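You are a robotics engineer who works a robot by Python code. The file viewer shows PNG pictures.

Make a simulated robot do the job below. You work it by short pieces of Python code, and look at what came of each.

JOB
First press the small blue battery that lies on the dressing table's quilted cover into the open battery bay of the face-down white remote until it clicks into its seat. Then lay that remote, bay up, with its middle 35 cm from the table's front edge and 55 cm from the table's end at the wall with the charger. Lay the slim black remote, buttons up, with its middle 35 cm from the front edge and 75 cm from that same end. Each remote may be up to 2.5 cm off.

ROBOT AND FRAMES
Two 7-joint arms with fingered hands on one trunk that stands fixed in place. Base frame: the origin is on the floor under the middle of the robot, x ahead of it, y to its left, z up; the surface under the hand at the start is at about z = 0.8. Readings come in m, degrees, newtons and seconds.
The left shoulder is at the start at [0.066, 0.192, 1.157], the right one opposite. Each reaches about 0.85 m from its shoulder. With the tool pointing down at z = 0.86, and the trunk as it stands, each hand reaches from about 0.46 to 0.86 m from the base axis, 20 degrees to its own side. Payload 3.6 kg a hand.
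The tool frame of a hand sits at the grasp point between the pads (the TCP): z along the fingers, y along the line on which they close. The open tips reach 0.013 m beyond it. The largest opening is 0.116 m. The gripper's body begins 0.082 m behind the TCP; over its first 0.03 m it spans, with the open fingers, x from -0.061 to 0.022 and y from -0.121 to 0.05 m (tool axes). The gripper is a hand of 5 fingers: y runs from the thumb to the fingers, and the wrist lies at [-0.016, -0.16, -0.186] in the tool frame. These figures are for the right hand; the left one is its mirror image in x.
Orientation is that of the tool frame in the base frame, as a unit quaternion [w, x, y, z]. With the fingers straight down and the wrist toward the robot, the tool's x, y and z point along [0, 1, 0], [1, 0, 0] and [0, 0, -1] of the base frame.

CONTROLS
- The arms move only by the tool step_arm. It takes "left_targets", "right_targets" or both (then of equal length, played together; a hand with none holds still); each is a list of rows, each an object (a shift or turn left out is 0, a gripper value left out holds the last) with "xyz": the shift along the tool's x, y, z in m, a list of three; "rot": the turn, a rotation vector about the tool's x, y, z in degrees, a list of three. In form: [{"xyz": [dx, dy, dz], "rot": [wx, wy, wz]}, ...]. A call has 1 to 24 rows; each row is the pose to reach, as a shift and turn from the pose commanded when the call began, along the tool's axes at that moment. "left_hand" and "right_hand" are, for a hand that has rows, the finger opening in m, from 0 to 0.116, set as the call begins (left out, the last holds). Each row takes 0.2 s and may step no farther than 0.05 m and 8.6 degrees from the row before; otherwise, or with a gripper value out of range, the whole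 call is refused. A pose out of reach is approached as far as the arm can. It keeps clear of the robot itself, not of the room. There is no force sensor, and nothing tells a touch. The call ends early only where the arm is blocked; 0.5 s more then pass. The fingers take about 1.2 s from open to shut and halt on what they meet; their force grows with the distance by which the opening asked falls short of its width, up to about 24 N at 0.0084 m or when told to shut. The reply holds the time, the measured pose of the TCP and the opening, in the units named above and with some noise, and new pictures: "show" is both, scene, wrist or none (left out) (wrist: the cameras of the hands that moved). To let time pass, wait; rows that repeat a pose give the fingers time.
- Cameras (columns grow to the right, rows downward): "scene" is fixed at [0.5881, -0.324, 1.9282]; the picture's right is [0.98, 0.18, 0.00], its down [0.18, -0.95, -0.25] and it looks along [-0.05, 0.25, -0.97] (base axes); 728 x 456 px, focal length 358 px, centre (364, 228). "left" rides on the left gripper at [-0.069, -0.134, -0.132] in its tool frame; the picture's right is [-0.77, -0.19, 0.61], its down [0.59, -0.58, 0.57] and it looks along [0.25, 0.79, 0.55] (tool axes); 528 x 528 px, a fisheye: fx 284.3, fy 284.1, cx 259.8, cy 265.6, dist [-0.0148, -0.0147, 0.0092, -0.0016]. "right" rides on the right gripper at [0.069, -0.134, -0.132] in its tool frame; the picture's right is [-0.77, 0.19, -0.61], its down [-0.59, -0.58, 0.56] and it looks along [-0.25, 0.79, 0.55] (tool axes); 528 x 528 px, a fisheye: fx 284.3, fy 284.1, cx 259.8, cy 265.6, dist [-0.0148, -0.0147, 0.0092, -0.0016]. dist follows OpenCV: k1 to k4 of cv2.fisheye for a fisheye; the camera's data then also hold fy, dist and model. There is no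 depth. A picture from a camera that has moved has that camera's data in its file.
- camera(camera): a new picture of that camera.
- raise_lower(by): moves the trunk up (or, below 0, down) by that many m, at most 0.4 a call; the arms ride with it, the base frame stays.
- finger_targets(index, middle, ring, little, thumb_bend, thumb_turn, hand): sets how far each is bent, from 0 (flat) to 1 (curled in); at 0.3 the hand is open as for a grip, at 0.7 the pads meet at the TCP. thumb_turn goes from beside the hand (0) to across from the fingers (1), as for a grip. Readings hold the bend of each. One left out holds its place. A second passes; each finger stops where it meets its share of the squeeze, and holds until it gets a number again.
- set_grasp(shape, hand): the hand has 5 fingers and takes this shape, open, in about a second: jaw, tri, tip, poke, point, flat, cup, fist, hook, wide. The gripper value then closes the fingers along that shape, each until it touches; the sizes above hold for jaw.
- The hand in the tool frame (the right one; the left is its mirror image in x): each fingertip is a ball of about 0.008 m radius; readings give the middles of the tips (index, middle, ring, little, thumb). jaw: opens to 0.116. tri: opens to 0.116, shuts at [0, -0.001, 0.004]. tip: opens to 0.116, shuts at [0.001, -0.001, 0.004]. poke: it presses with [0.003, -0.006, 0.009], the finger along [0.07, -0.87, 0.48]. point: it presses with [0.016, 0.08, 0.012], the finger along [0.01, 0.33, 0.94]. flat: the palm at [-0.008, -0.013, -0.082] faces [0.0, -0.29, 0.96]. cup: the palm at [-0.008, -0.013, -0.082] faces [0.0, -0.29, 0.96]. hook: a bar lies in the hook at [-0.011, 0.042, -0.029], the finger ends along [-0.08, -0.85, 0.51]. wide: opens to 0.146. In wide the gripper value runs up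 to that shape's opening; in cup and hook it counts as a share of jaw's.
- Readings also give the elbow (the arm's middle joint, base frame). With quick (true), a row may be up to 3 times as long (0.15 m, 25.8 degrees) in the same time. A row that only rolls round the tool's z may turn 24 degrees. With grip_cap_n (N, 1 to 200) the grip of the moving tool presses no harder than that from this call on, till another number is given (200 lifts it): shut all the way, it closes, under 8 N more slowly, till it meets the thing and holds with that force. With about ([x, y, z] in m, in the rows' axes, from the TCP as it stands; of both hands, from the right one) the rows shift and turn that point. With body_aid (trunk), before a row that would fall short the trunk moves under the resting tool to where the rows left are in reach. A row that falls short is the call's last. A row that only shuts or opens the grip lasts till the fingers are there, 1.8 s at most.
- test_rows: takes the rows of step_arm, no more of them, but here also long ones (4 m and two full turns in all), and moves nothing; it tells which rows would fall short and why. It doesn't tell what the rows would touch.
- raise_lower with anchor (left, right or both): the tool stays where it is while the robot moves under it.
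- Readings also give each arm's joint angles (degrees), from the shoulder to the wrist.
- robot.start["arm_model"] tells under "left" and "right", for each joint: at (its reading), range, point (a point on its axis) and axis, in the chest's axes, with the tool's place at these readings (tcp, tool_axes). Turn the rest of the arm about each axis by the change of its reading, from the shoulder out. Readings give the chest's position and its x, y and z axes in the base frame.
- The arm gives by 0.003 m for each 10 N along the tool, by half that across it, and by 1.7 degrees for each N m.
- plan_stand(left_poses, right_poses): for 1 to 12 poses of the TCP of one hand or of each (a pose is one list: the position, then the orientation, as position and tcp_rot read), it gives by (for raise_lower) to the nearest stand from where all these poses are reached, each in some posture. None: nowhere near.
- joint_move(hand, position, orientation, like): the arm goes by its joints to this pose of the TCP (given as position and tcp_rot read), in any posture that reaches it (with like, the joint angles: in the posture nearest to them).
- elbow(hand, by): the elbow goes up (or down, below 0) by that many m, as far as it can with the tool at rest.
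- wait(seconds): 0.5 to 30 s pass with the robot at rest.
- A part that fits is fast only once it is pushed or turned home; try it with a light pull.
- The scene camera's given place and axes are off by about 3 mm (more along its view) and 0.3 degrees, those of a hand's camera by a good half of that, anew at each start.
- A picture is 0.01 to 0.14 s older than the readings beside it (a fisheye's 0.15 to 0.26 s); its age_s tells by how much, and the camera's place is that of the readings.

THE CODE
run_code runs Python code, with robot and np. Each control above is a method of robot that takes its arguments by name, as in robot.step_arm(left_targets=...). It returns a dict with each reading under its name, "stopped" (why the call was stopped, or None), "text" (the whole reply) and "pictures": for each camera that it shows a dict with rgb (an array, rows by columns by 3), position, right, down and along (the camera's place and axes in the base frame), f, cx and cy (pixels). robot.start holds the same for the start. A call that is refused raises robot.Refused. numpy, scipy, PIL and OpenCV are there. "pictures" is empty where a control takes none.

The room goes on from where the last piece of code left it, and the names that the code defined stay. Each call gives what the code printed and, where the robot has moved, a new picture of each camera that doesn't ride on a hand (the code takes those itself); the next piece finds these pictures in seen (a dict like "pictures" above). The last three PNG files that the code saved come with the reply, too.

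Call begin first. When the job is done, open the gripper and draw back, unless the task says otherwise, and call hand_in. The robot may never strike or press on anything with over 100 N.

Request:
begin()

```text
The code runs in /workdir/runs/start0.
time: 0.0
left_position: [0.5315, 0.2764, 1.0217]
left_tcp_rot: [0.0, 0.707, 0.707, 0.0]
left_width: 0.1157
left_shape: jaw
left_bend: [0.3, 0.3, 0.3, 0.3, 0.3, 0.98]
left_fingertips: [[-0.0088, 0.066, 0.0052], [0.0101, 0.0658, 0.005], [0.0277, 0.0658, 0.0011], [0.044, 0.0667, -0.0202], [-0.0004, -0.0667, 0.0036]]
left_joint angles: [32.9, 54.7, 5.3, 125.9, 46.4, -95.9, 33.0]
left_elbow: [0.2094, 0.4296, 1.0138]
right_position: [0.5513, -0.2324, 1.011]
right_tcp_rot: [0.0, 0.706, 0.708, 0.0]
right_width: 0.116
right_shape: jaw
right_bend: [0.3, 0.3, 0.3, 0.3, 0.3, 0.98]
right_fingertips: [[0.0087, 0.0659, 0.0054], [-0.0098, 0.0659, 0.0046], [-0.0279, 0.0661, 0.0004], [-0.044, 0.0653, -0.0202], [-0.0002, -0.0671, 0.0036]]
right_joint angles: [39.5, 56.4, -8.2, 124.8, 43.2, -92.5, 41.9]
right_elbow: [0.2328, -0.4292, 1.0345]
trunk travel left (down, up): [-0.35, 0.412]
chest position: [0.0348, 0.001, 1.1582]
chest axes: [[0.9933, 0.0004, -0.1157], [-0.0004, 1.0, 0.0], [0.1157, 0.0001, 0.9933]]
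at 0 s; pictures: scene
```

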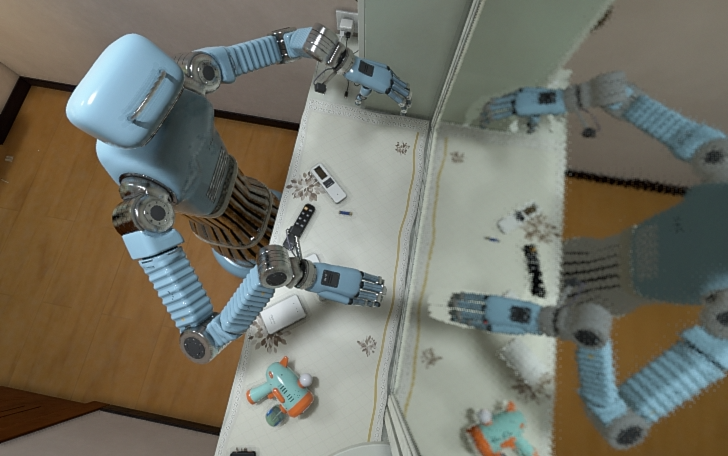

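```python
from PIL import Image
import cv2, json
print(robot.start.keys())
print(robot.start['arm_model'])
def save(p,name,crop=None,scale=1):
    im=Image.fromarray(np.asarray(p['rgb']).astype(np.uint8))
    if crop: im=im.crop(crop)
    if scale!=1: im=im.resize((int(im.width*scale),int(im.height*scale)),Image.LANCZOS)
    im.save(name)
s=robot.camera(camera='scene'); S0=s['pictures']['scene']
print({k:v for k,v in S0.items() if k!='rgb'})
save(S0,'s.png',(220,0,480,340),4)
l=robot.camera(camera='left')['pictures']['left']; r=robot.camera(camera='right')['pictures']['right']
print({k:v for k,v in l.items() if k!='rgb'})
save(l,'l.png',scale=2); save(r,'r.png',scale=2)
```

```text
dict_keys(['stopped', 'text', 'time', 'left_position', 'left_tcp_rot', 'left_width', 'left_shape', 'left_bend', 'left_fingertips', 'left_joint angles', 'left_elbow', 'right_position', 'right_tcp_rot', 'right_width', 'right_shape', 'right_bend', 'right_fingertips', 'right_joint angles', 'right_elbow', 'trunk travel left (down, up)', 'chest position', 'chest axes', 'pictures', 'arm_model'])
{'left': {'at': [32.93, 54.68, 5.25, 125.93, 46.38, -95.92, 32.98], 'range': [[-66.0, 170.0], [-23.0, 147.0], [-147.0, 147.0], [2.0, 144.0], [-164.0, 164.0], [-115.0, 115.0], [-172.0, 172.0]], 'point': [[0.0196, 0.1246, 0.0], [0.0305, 0.1916, 0.0031], [0.0709, 0.2645, -0.0396], [0.1886, 0.4314, -0.1222], [0.2494, 0.3981, -0.0548], [0.3275, 0.2921, 0.0902], [0.3724, 0.2921, 0.0584]], 'axis': [[0.0001, -0.9553, -0.2955], [0.8392, -0.1606, 0.5196], [-0.4314, -0.7783, 0.4563], [0.4065, -0.6192, -0.6718], [-0.3989, 0.5412, -0.7402], [-0.3146, -0.839, -0.4439], [-0.8156, -0.0003, 0.5786]], 'slides': [False, False, False, False, False, False, False], 'tcp': [0.5081, 0.276, -0.0764], 'tool_axes': [[-0.0004, 1.0, -0.0001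], [0.9933, 0.0004, 0.1158], [0.1158, -0.0001, -0.9933]]}, 'right': {'at': [39.48, 56.45, -8.18, 124.76, 43.22, -92.52, 41.88], 'range': [[-66.0, 170.0], [-23.0, 147.0], [-147.0, 147.0], [2.0, 144.0], [-164.0, 164.0], [-115.0, 115.0], [-172.0, 172.0]], 'point': [[0.0196, -0.1246, 0.0], [0.0324, -0.1913, 0.0044], [0.0785, -0.2644, -0.0315], [0.21, -0.4271, -0.1007], [0.2717, -0.3798, -0.0433], [0.3489, -0.249, 0.0804], [0.3937, -0.249, 0.0486]], 'axis': [[-0.0001, -0.9553, 0.2955], [-0.7717, -0.1879, -0.6076], [0.4924, -0.7812, -0.3838], [-0.2886, -0.5626, 0.7747], [0.3939, 0.6677, 0.6317], [0.3873, -0.7438, 0.5448], [0.8154, 0.0006, -0.5789]], 'slides': [False, False, False, False, False, False, False], 'tcp': [0.5294, -0.2327, -0.0862], 'tool_axes': [[-0.0011, 1.0, -0.0005], [0.9933, 0.0012, 0.1155], [0.1155, -0.0004, -0.9933]]}}
{'position': array([ 0.5881, -0.324 ,  1.9282]), 'right': array([0.9832, 0.1825, 0.    ]), 'down': array([ 0.1767, -0.952 , -0.2498]), 'along': array([-0.0456,  0.2456, -0.9683]), 'f': 358.2, 'cx': 364.0, 'cy': 228.0, 'age_s': 0.041}
{'position': array([0.3972, 0.2071, 1.1557]), 'right': array([-0.1864, -0.7694, -0.611 ]), 'down': array([-0.5771,  0.589 , -0.5657]), 'along': array([ 0.7952,  0.2472, -0.5538]), 'f': 284.3, 'cx': 259.8, 'cy': 265.6, 'fy': 284.1, 'dist': array([-0.0148, -0.0147,  0.0092, -0.0016]), 'model': 'fisheye', 'age_s': 0.216}
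at 0 s; pictures: s.png, l.png, r.png
```

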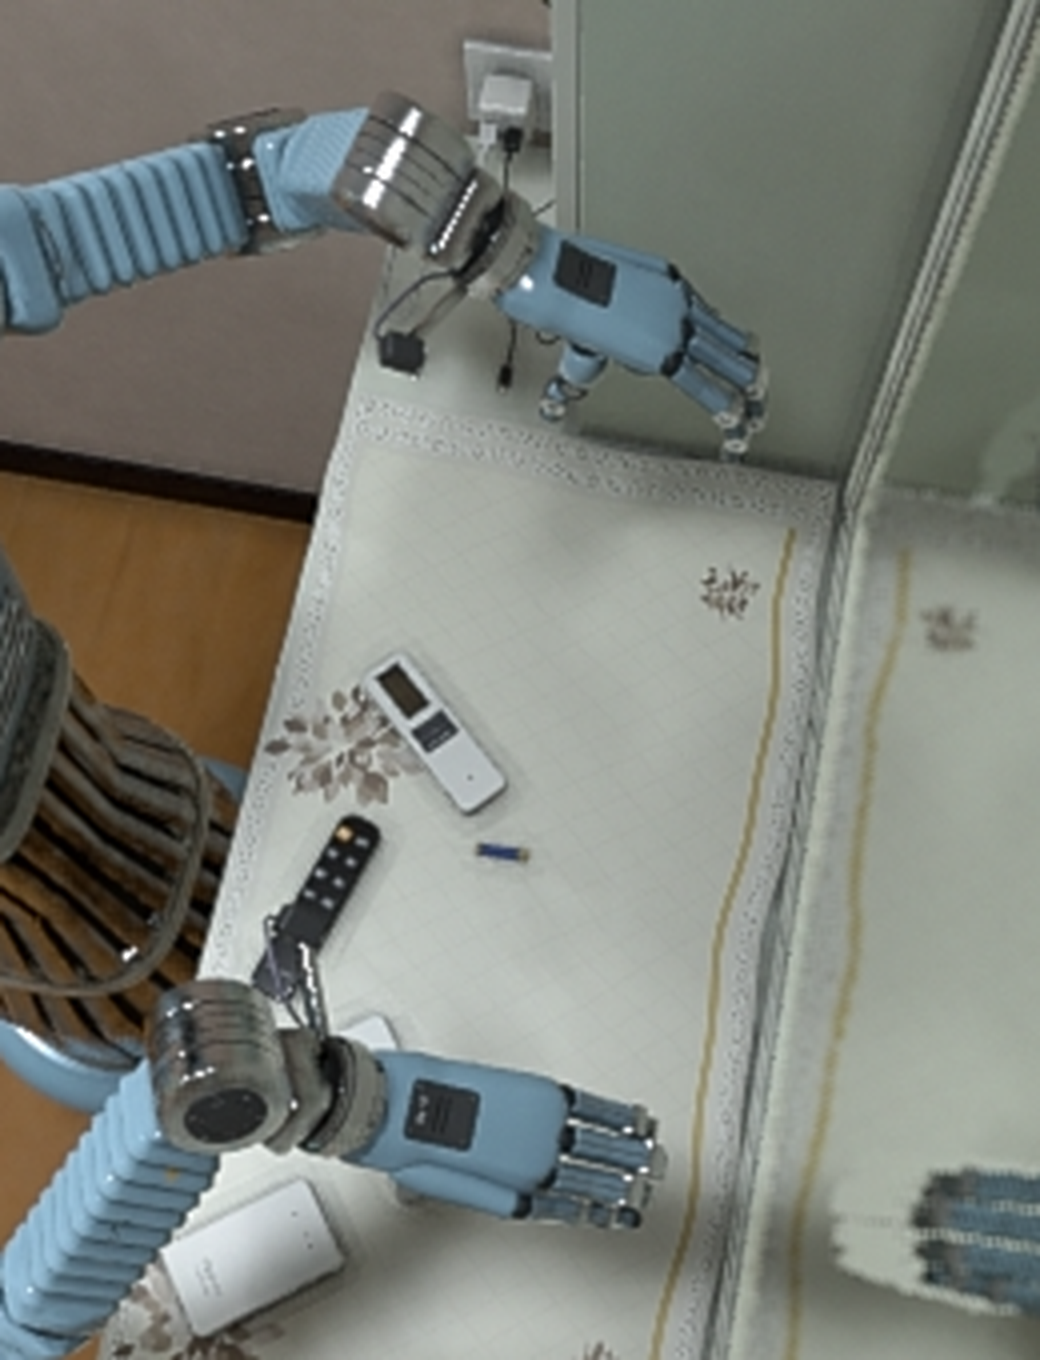

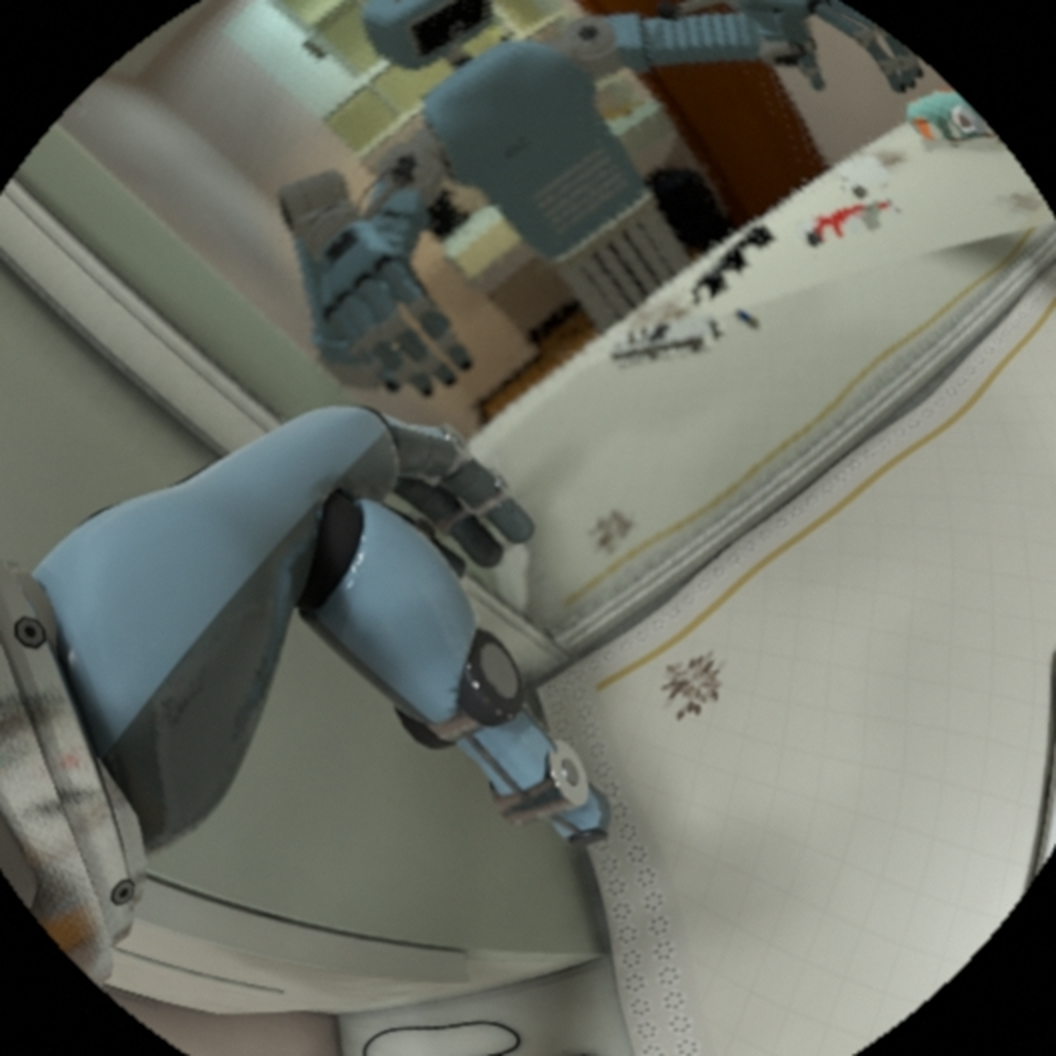

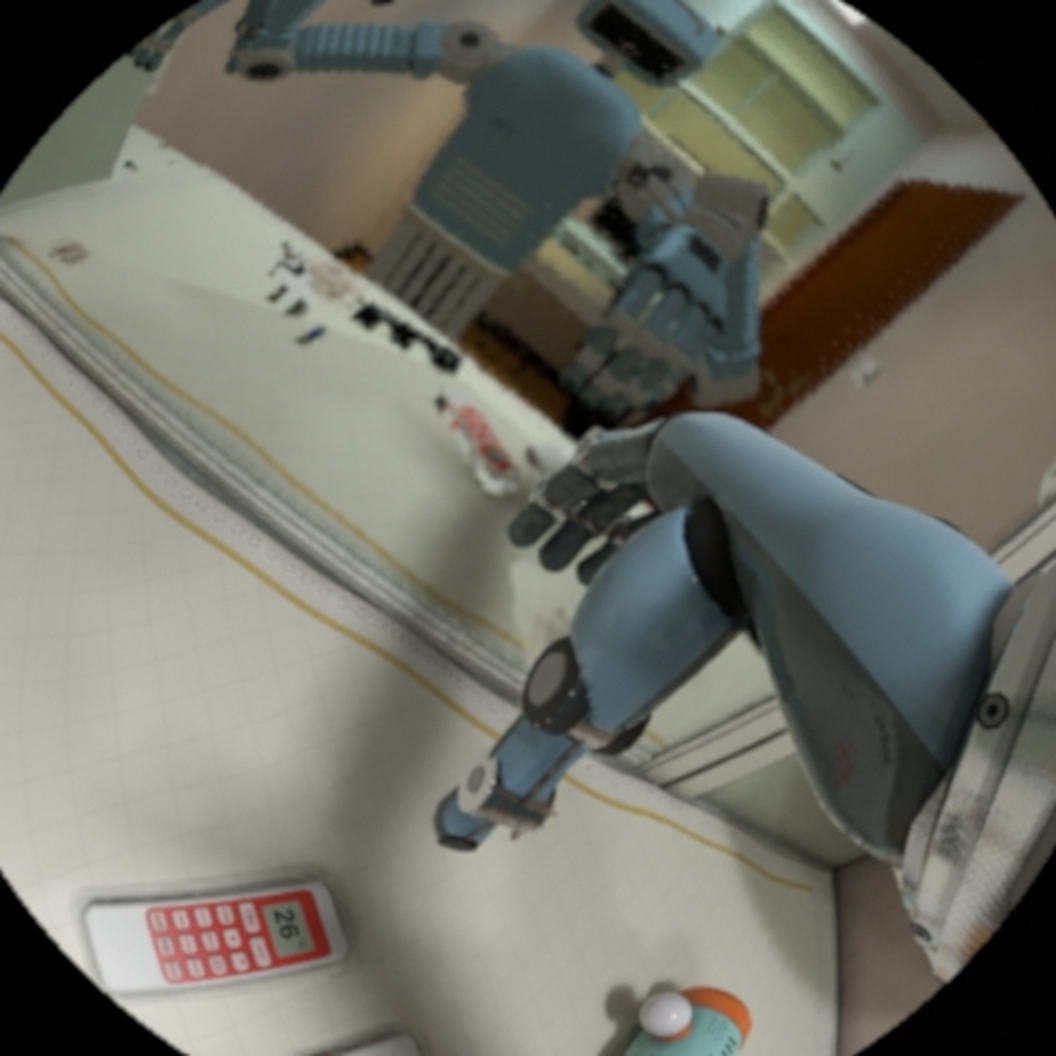

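```python
from scipy.spatial.transform import Rotation as Rot
np.set_printoptions(precision=4,suppress=True,linewidth=150)
def ray(p,u,v):
    if p.get('model')=='fisheye':
        K=np.array([[p['f'],0,p['cx']],[0,p['fy'],p['cy']],[0,0,1.]])
        xd=(u-p['cx'])/p['f']; yd=(v-p['cy'])/p['fy']; td=np.hypot(xd,yd); t=td; k=p['dist']
        for _ in range(30):
            f=t*(1+k[0]*t**2+k[1]*t**4+k[2]*t**6+k[3]*t**8)-td
            df=1+3*k[0]*t**2+5*k[1]*t**4+7*k[2]*t**6+9*k[3]*t**8
            t-=f/df
        d=np.array([np.sin(t)*xd/max(td,1e-9),np.sin(t)*yd/max(td,1e-9),np.cos(t)])
    else:
        d=np.array([(u-p['cx'])/p['f'],(v-p['cy'])/p['f'],1.])
    w=d[0]*np.array(p['right'])+d[1]*np.array(p['down'])+d[2]*np.array(p['along'])
    return np.array(p['position']),w/np.linalg.norm(w)
def onz(p,u,v,z):
    o,d=ray(p,u,v); return o+d*(z-o[2])/d[2]
def proj(p,X):
    X=np.atleast_2d(X)-np.array(p['position'])
    x=X@np.array(p['right']); y=X@np.array(p['down']); z=X@np.array(p['along'])
    if p.get('model')=='fisheye':
        r=np.hypot(x,y); t=np.arctan2(r,z); k=p['dist']
        td=t*(1+k[0]*t**2+k[1]*t**4+k[2]*t**6+k[3]*t**8)
        return np.stack([p['cx']+p['f']*td*x/np.maximum(r,1e-9),p['cy']+p['fy']*td*y/np.maximum(r,1e-9)],-1)
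    return np.stack([p['cx']+p['f']*x/z,p['cy']+p['f']*y/z],-1)
def tri(obs):
    A=np.zeros((3,3));b=np.zeros(3)
    rs=[ray(*o) for o in obs]
    for o,d in rs:
        M=np.eye(3)-np.outer(d,d);A+=M;b+=M@o
    X=np.linalg.solve(A,b)
    return X,[float(np.linalg.norm(np.cross(X-o,d))) for o,d in rs]
def ortho(p,x0,x1,y0,y1,z,res=0.0005,name=None,grid=0.05):
    # picture: up = +x, left = +y
    xs=np.arange(x1,x0,-res); ys=np.arange(y1,y0,-res)
    X,Y=np.meshgrid(xs,ys,indexing='ij')
    uv=proj(p,np.stack([X.ravel(),Y.ravel(),np.full(X.size,z)],-1)).astype(np.float32)
    im=cv2.remap(np.asarray(p['rgb']).astype(np.uint8),uv[:,0].reshape(X.shape),uv[:,1].reshape(X.shape),cv2.INTER_CUBIC)
    im=np.ascontiguousarray(im)
    if grid:
        for x in np.arange(np.ceil(x0/grid)*grid,x1,grid):
            i=int(round((x1-x)/res)); cv2.line(im,(0,i),(12,i),(255,0,0),1); cv2.putText(im,'%.3f'%x,(14,i+4),0,0.4,(255,0,0),1)
            for y in np.arange(np.ceil(y0/grid)*grid,y1,grid):
                j=int(round((y1-y)/res)); cv2.drawMarker(im,(j,i),(255,0,0),cv2.MARKER_CROSS,5,1)
        for y in np.arange(np.ceil(y0/grid)*grid,y1,grid):
            j=int(round((y1-y)/res)); cv2.line(im,(j,0),(j,12),(255,0,0),1); cv2.putText(im,'%.3f'%y,(j-20,24),0,0.4,(255,0,0),1)
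    if name: Image.fromarray(im).save(name)
    return im
ortho(S0,0.15,0.85,-0.7,0.8,0.8,0.001,'o.png',0.1)
save(S0,'s2.png',(290,0,400,130),8)
save(S0,'s3.png',(280,150,370,250),10)
```

```text
at 0 s; pictures: o.png, s2.png, s3.png
```

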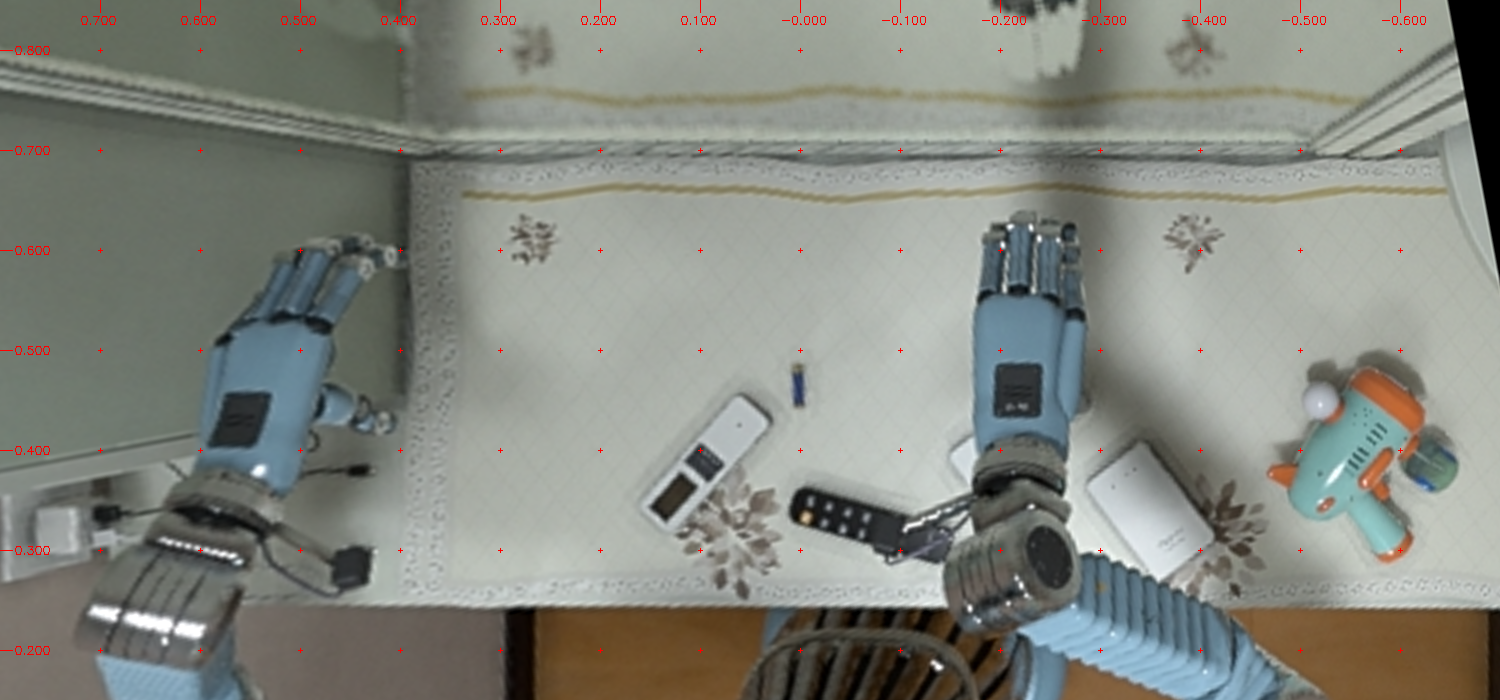

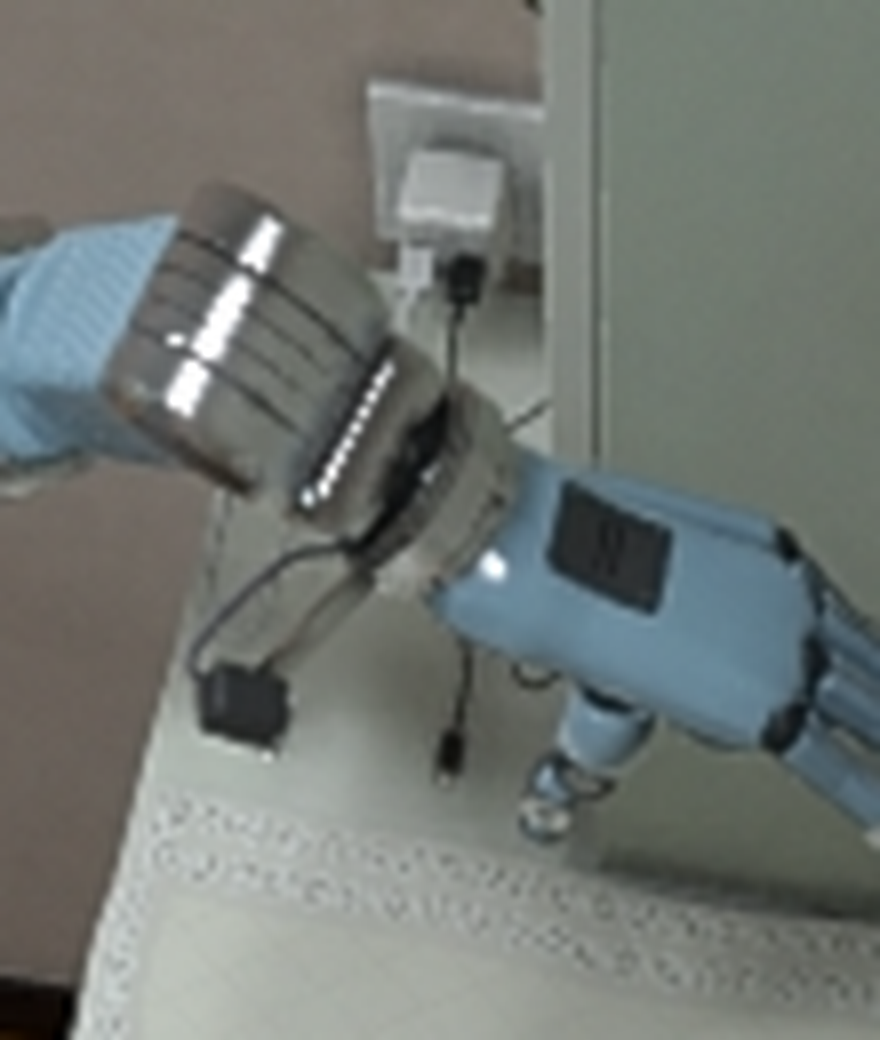

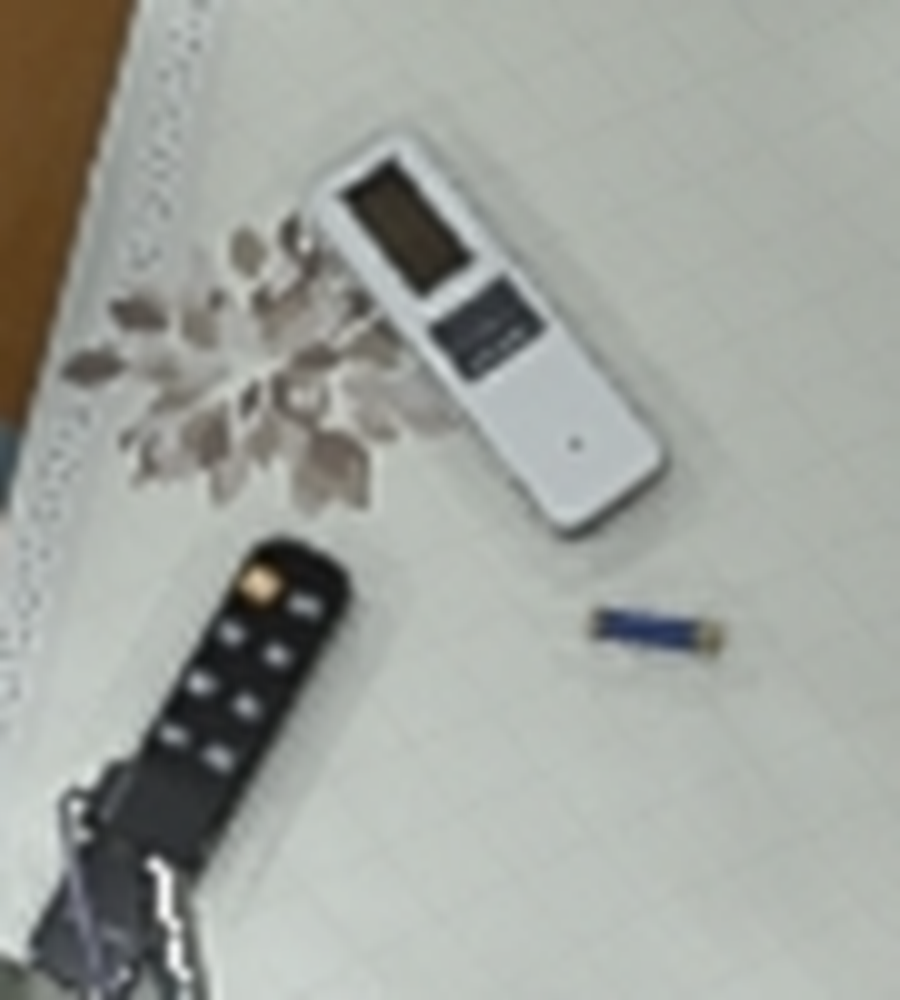

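```python
last=dict(robot.start)
def upd(r):
    global last
    for k,v in r.items():
        if k not in('pictures',): last[k]=v
    if r.get('stopped'): print('STOPPED:',r['stopped'])
    return r
def q2R(q): return Rot.from_quat([q[1],q[2],q[3],q[0]]).as_matrix()
def R2q(R):
    q=Rot.from_matrix(R).as_quat(); return [float(q[3]),float(q[0]),float(q[1]),float(q[2])]
def pose(h): return np.array(last[h+'_position']),q2R(last[h+'_tcp_rot'])
def Rdown(yaw,pitch=0,roll=0):
    # yaw: heading of tool y; pitch>0: tool y dips down (wrist rises); roll about tool y
    c,s=np.cos(np.radians(yaw)),np.sin(np.radians(yaw))
    R=np.array([[-s,c,0],[c,s,0],[0,0,-1.]]).T
    return R@Rot.from_euler('x',pitch,degrees=True).as_matrix()@Rot.from_euler('y',roll,degrees=True).as_matrix()
def mkrows(p0,R0,way,step=0.03,astep=6):
    rows=[];pa,Ra=p0,R0
    for p1,R1 in way:
        p1=np.array(p1,float); rv=Rot.from_matrix(Ra.T@R1).as_rotvec()
        n=max(1,int(np.ceil(max(np.linalg.norm(p1-pa)/step,np.degrees(np.linalg.norm(rv))/astep))))
        for i in range(1,n+1):
            t=i/n; p=pa+(p1-pa)*t; R=Ra@Rot.from_rotvec(rv*t).as_matrix()
            rows.append((p,R))
        pa,Ra=p1,R1
    return rows
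def rel(p0,R0,rows):
    return [{'xyz':[float(a) for a in R0.T@(p-p0)],'rot':[float(a) for a in np.degrees(Rot.from_matrix(R0.T@R).as_rotvec())]} for p,R in rows]
cmd={h:pose(h) for h in('left','right')}
def go(h,p,R=None,step=0.03,astep=6,hand=None,verbose=True,**kw):
    p0,R0=cmd[h]
    pm,Rm=pose(h)
    if R is None: R=R0
    rows=mkrows(p0,R0,[(p,R)],step,astep)
    for i in range(0,len(rows),24):
        ch=rows[i:i+24]; a={h+'_targets':rel(p0,R0,ch)}
        if hand is not None: a[h+'_hand']=hand
        r=upd(robot.step_arm(**a,**kw))
        if r.get('stopped') or 'short' in r['text']:
            print(r['text']); cmd[h]=pose(h); return r
        p0,R0=ch[-1]; cmd[h]=(p0,R0)
    pm,Rm=pose(h)
    if verbose: print(h,'at',pm,'err',pm-np.array(p),'ang',np.degrees(Rot.from_matrix(Rm@R.T).as_rotvec()).round(2),'w',last[h+'_width'],'elbow',last[h+'_elbow'],'q',last[h+'_joint angles'])
    return r
def test(h,way):
    p0,R0=cmd[h]
    r=robot.test_rows(**{h+'_targets':rel(p0,R0,[(np.array(p,float),R) for p,R in way])})
    print(r['text']); return r
def cam(c): return robot.camera(camera=c)['pictures'][c]
print(Rdown(0,20))
r=test('left',[([0.48,0.15,1.0],Rdown(-45)),([0.42,0.03,0.92],Rdown(-70,15))]); print(r.keys())
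r=test('left',[([0.48,0.15,1.0],Rdown(-45)),([0.40,0.1,0.95],Rdown(-90)),([0.345,0.125,0.9],Rdown(-134)),([0.345,0.125,0.83],Rdown(-134))])
r=test('right',[([0.48,-0.05,1.0],Rdown(45)),([0.345,0.125,0.9],Rdown(46)),([0.345,0.125,0.83],Rdown(46))])
r=test('left',[([0.48,0.15,1.0],Rdown(-45)),([0.465,0.0,0.9],Rdown(-90)),([0.465,0.0,0.81],Rdown(-90))])
r=test('right',[([0.48,-0.1,1.0],Rdown(45)),([0.465,0.0,0.9],Rdown(90)),([0.465,0.0,0.81],Rdown(90))])
```

```text
[[ 0.      0.9397 -0.342 ]
 [ 1.      0.      0.    ]
 [ 0.     -0.342  -0.9397]]
every row is in reach
left fingertips at the last pose, as now bent (base frame): [[0.432, -0.032, 0.899], [0.45, -0.026, 0.899], [0.468, -0.021, 0.904], [0.484, -0.02, 0.923], [0.397, 0.091, 0.935]]
dict_keys(['stopped', 'text', 'every row is in reach', 'left fingertips at the last pose, as now bent (base frame)', 'pictures'])
every row is in reach
left fingertips at the last pose, as now bent (base frame): [[0.292, 0.083, 0.826], [0.306, 0.07, 0.826], [0.319, 0.058, 0.831], [0.33, 0.046, 0.851], [0.391, 0.173, 0.827]]
every row is in reach
right fingertips at the last pose, as now bent (base frame): [[0.385, 0.179, 0.824], [0.398, 0.165, 0.824], [0.411, 0.153, 0.829], [0.423, 0.142, 0.849], [0.298, 0.077, 0.826]]
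every row is in reach
left fingertips at the last pose, as now bent (base frame): [[0.456, -0.066, 0.806], [0.475, -0.066, 0.806], [0.493, -0.066, 0.811], [0.509, -0.066, 0.831], [0.464, 0.067, 0.807]]
every row is in reach
right fingertips at the last pose, as now bent (base frame): [[0.456, 0.066, 0.805], [0.475, 0.066, 0.804], [0.493, 0.066, 0.809], [0.509, 0.066, 0.829], [0.465, -0.067, 0.806]]
at 0 s; pictures: scene
```

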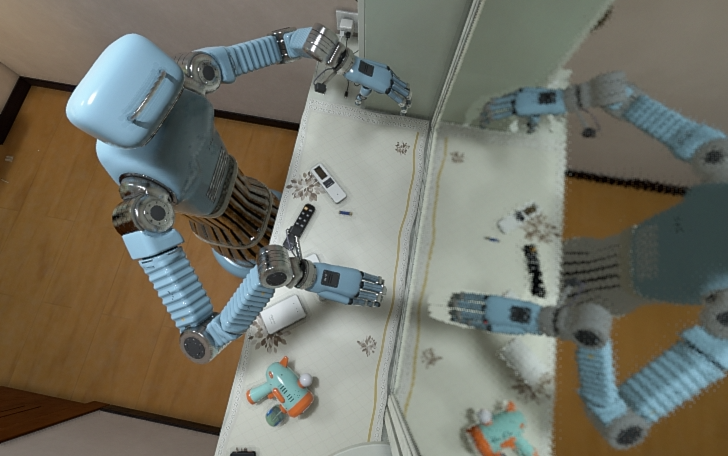

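```python
go('left',[0.48,0.15,1.0],Rdown(-45))
go('left',[0.40,0.05,0.93],Rdown(-80,15))
L1=cam('left'); save(L1,'l.png',scale=2)
S1=cam('scene'); save(S1,'s2.png',(290,0,400,130),8)
ortho(L1,0.25,0.52,-0.1,0.22,0.82,0.0003,'o.png')
```

```text
left at [0.4803 0.1497 1.0001] err [ 0.0003 -0.0003  0.0001] ang [ 0.26 -0.02  0.18] w 0.1157 elbow [0.2132, 0.4151, 0.9945] q [33.0, 50.4, 1.6, 126.5, 71.9, -85.5, 2.8]
left at [0.4006 0.0507 0.9309] err [0.0006 0.0007 0.0009] ang [ 0.24 -0.05  0.18] w 0.1157 elbow [0.2657, 0.3613, 0.9905] q [44.1, 42.1, -21.8, 124.9, 77.7, -93.9, -12.1]
at 4 s; pictures: scene, l.png, s2.png, o.png
```

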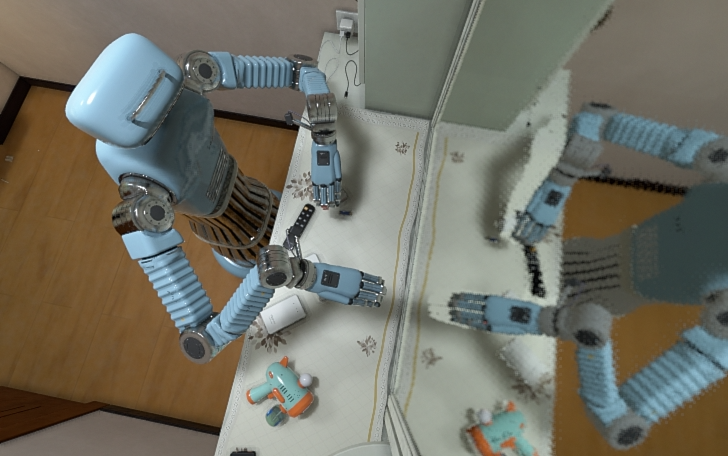

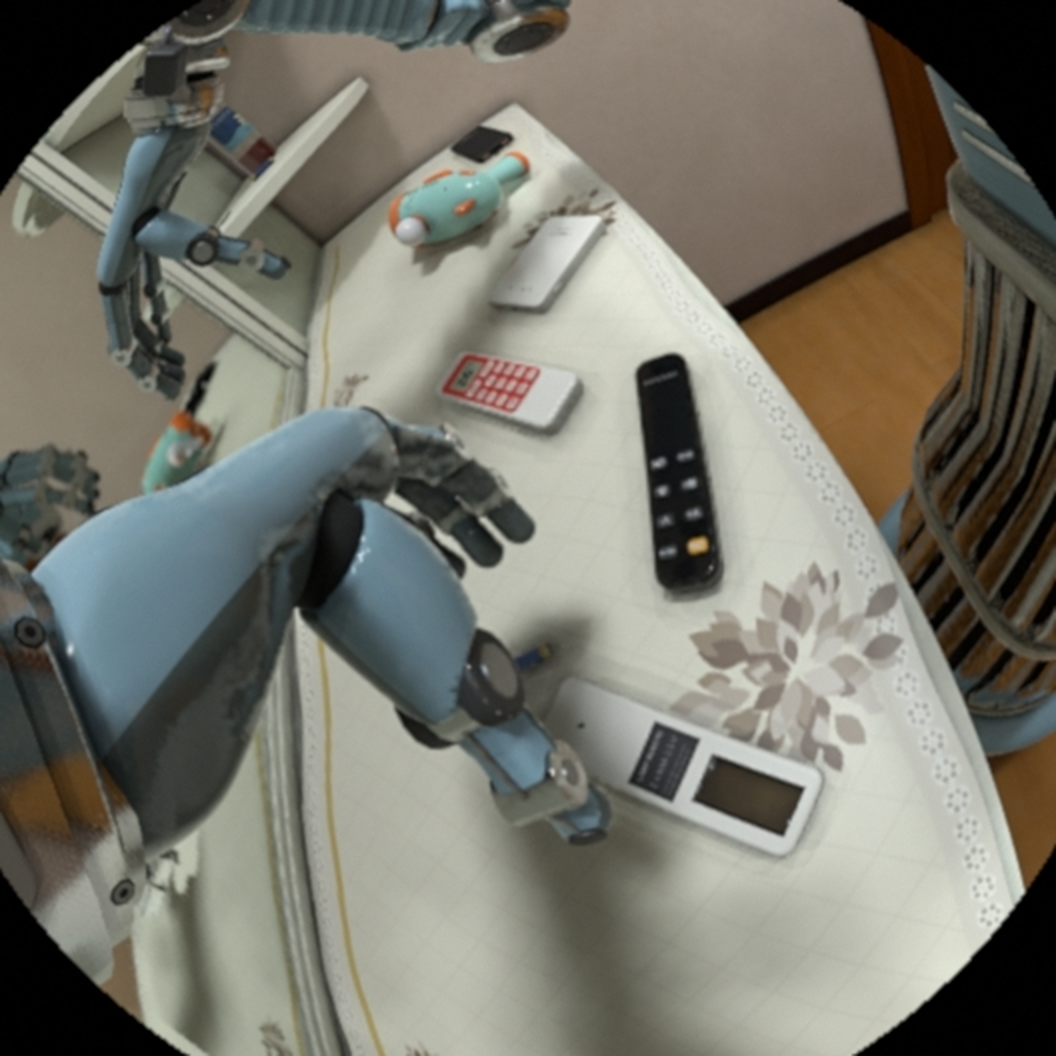

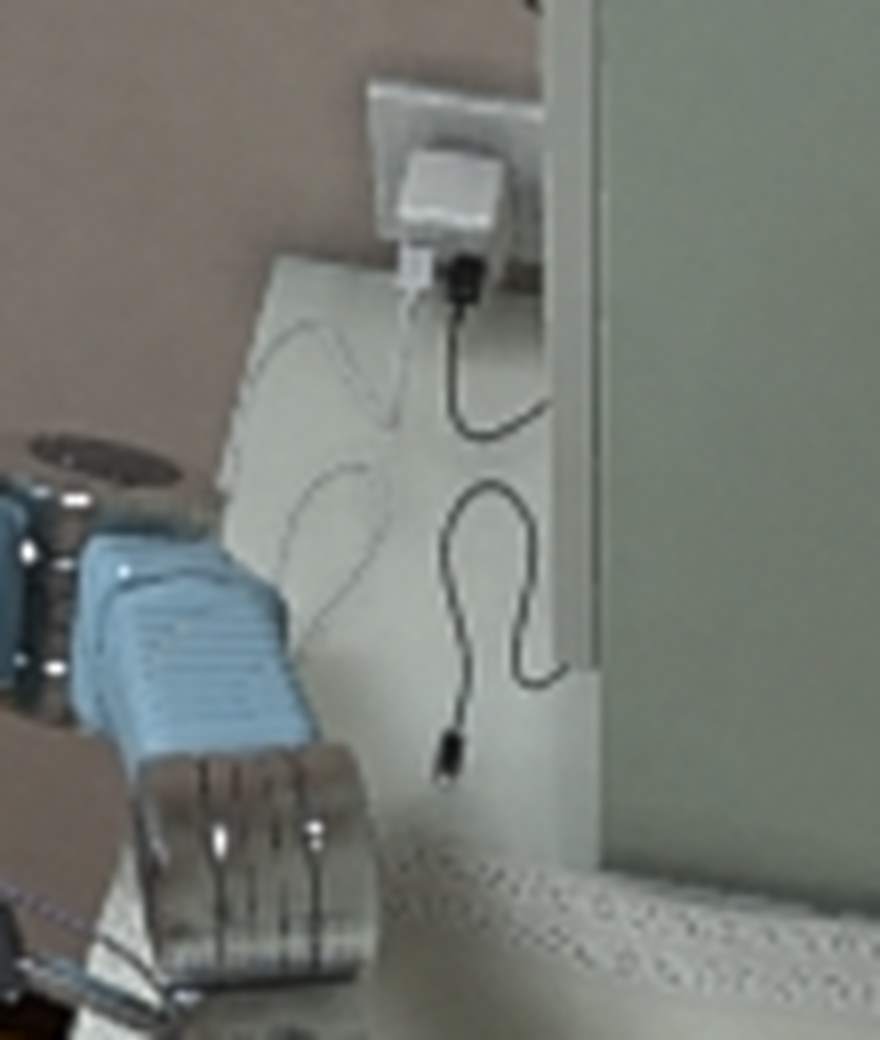

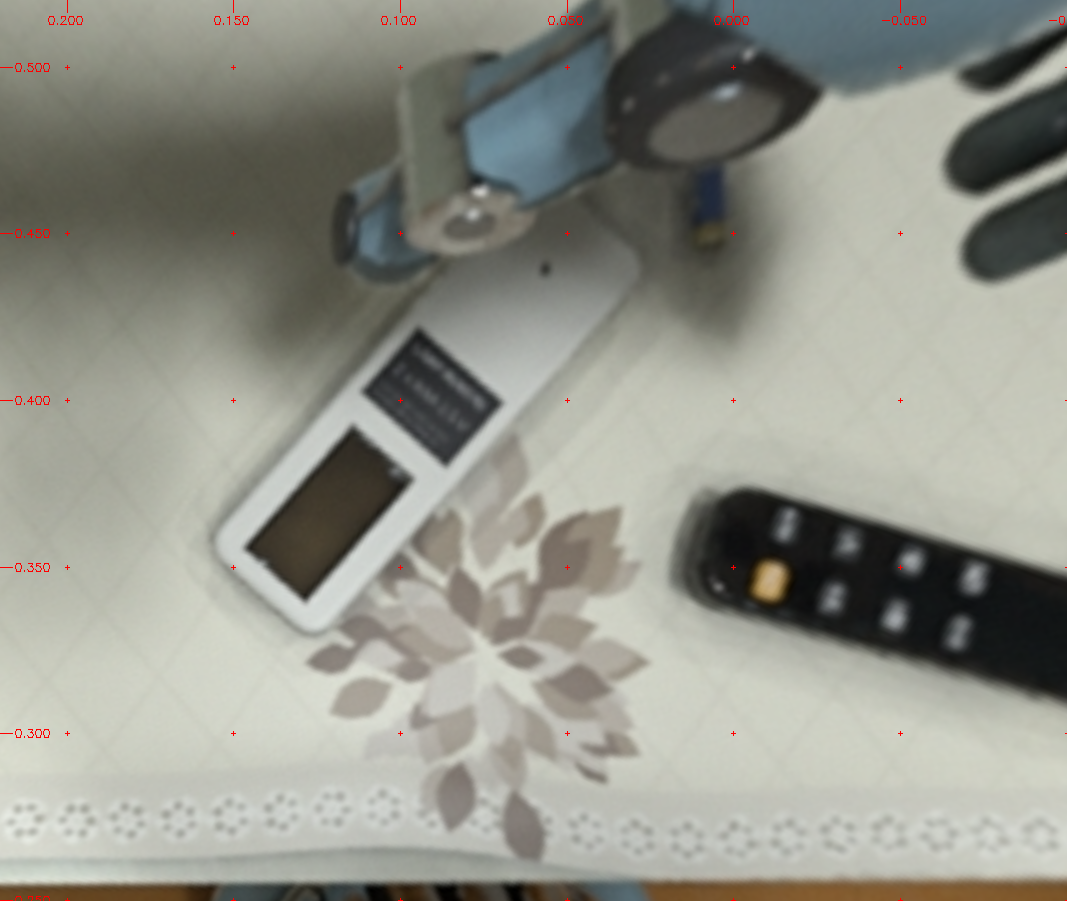

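```python
go('left',[0.41,0.10,0.89],Rdown(-100,25))
L2=cam('left'); save(L2,'l.png',scale=2)
a=ortho(L1,0.25,0.5,-0.05,0.2,0.80,0.0004); b=ortho(L2,0.25,0.5,-0.05,0.2,0.80,0.0004); c=ortho(S0,0.25,0.5,-0.05,0.2,0.80,0.0004)
Image.fromarray(np.hstack([a,b,c])).save('o.png')
```

```text
left at [0.41   0.1003 0.8905] err [0.     0.0003 0.0005] ang [-0.09 -0.12 -0.02] w 0.1157 elbow [0.2805, 0.3716, 1.0073] q [46.4, 45.2, -27.8, 115.6, 81.9, -98.9, -37.2]
at 5 s; pictures: scene, l.png, o.png
```

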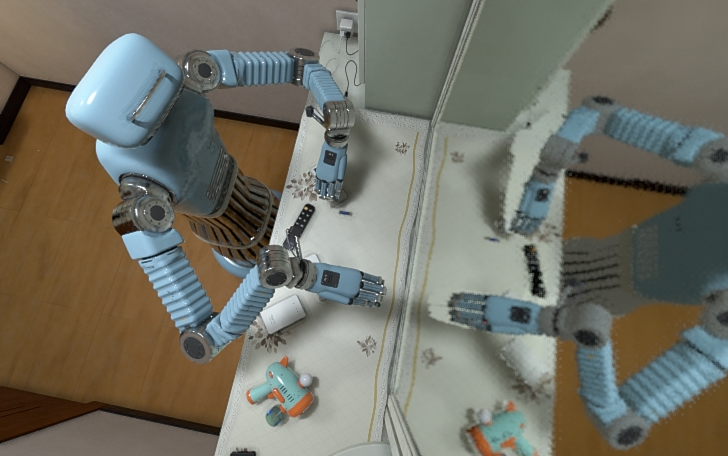

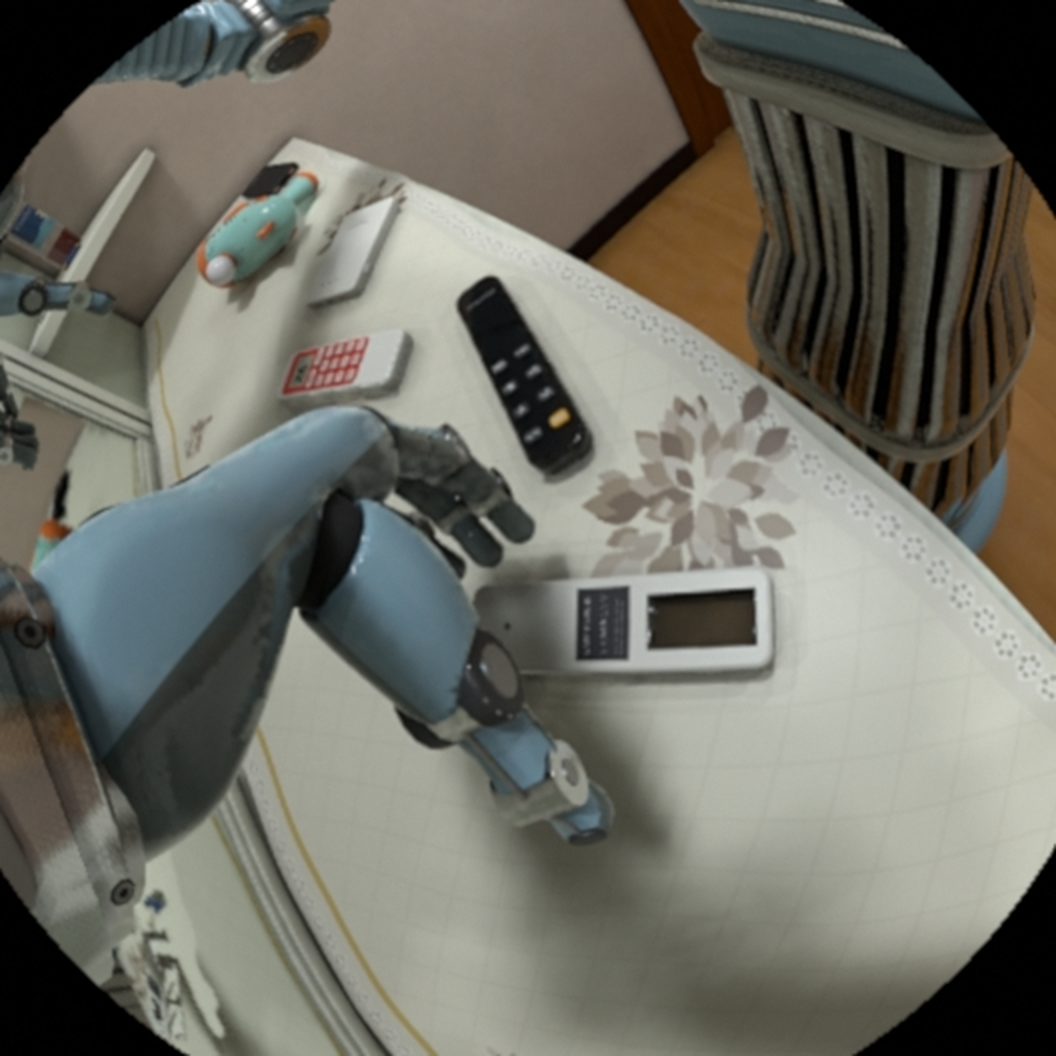

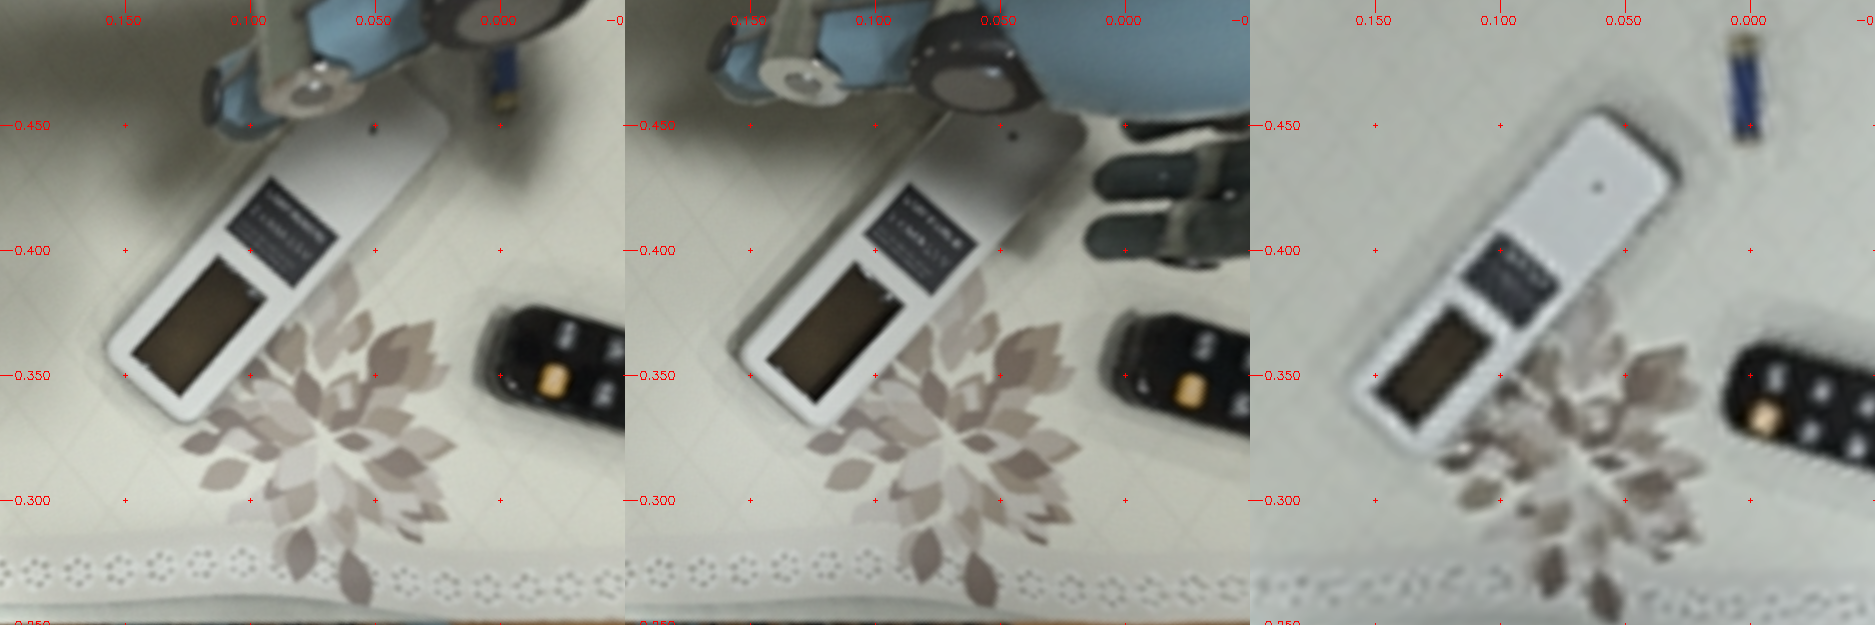

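```python
def patch(p,c,half,z,res=0.0005):
    return cv2.cvtColor(ortho(p,c[0]-half,c[0]+half,c[1]-half,c[1]+half,z,res,grid=0),cv2.COLOR_RGB2GRAY).astype(np.float32)
def sweep(ps,c,half,zs):
    out=[]
    for z in zs:
        P=[patch(p,c,half,z) for p in ps]; P=[cv2.GaussianBlur(a,(0,0),1)-cv2.GaussianBlur(a,(0,0),10) for a in P]; P=[(a-a.mean())/a.std() for a in P]
        out.append(np.mean([(P[i]*P[j]).mean() for i in range(len(P)) for j in range(i)]))
    i=int(np.argmax(out)); return zs[i],out[i]
zs=np.arange(0.78,0.84,0.0005)
print('flower',sweep([L1,L2],(0.32,0.06),0.03,zs))
print('label',sweep([L1,L2],(0.40,0.09),0.014,zs))
print('buttons',sweep([L1,L2],(0.345,-0.04),0.014,zs))
save(L2,'a.png',(275,275,400,350),10)
save(L1,'b.png',(305,350,425,440),10)
```

```text
flower (np.float64(0.8024999999999975), np.float32(0.98334837))
label (np.float64(0.825999999999995), np.float32(0.95829415))
buttons (np.float64(0.8229999999999953), np.float32(0.91141564))
at 5 s; pictures: a.png, b.png
```

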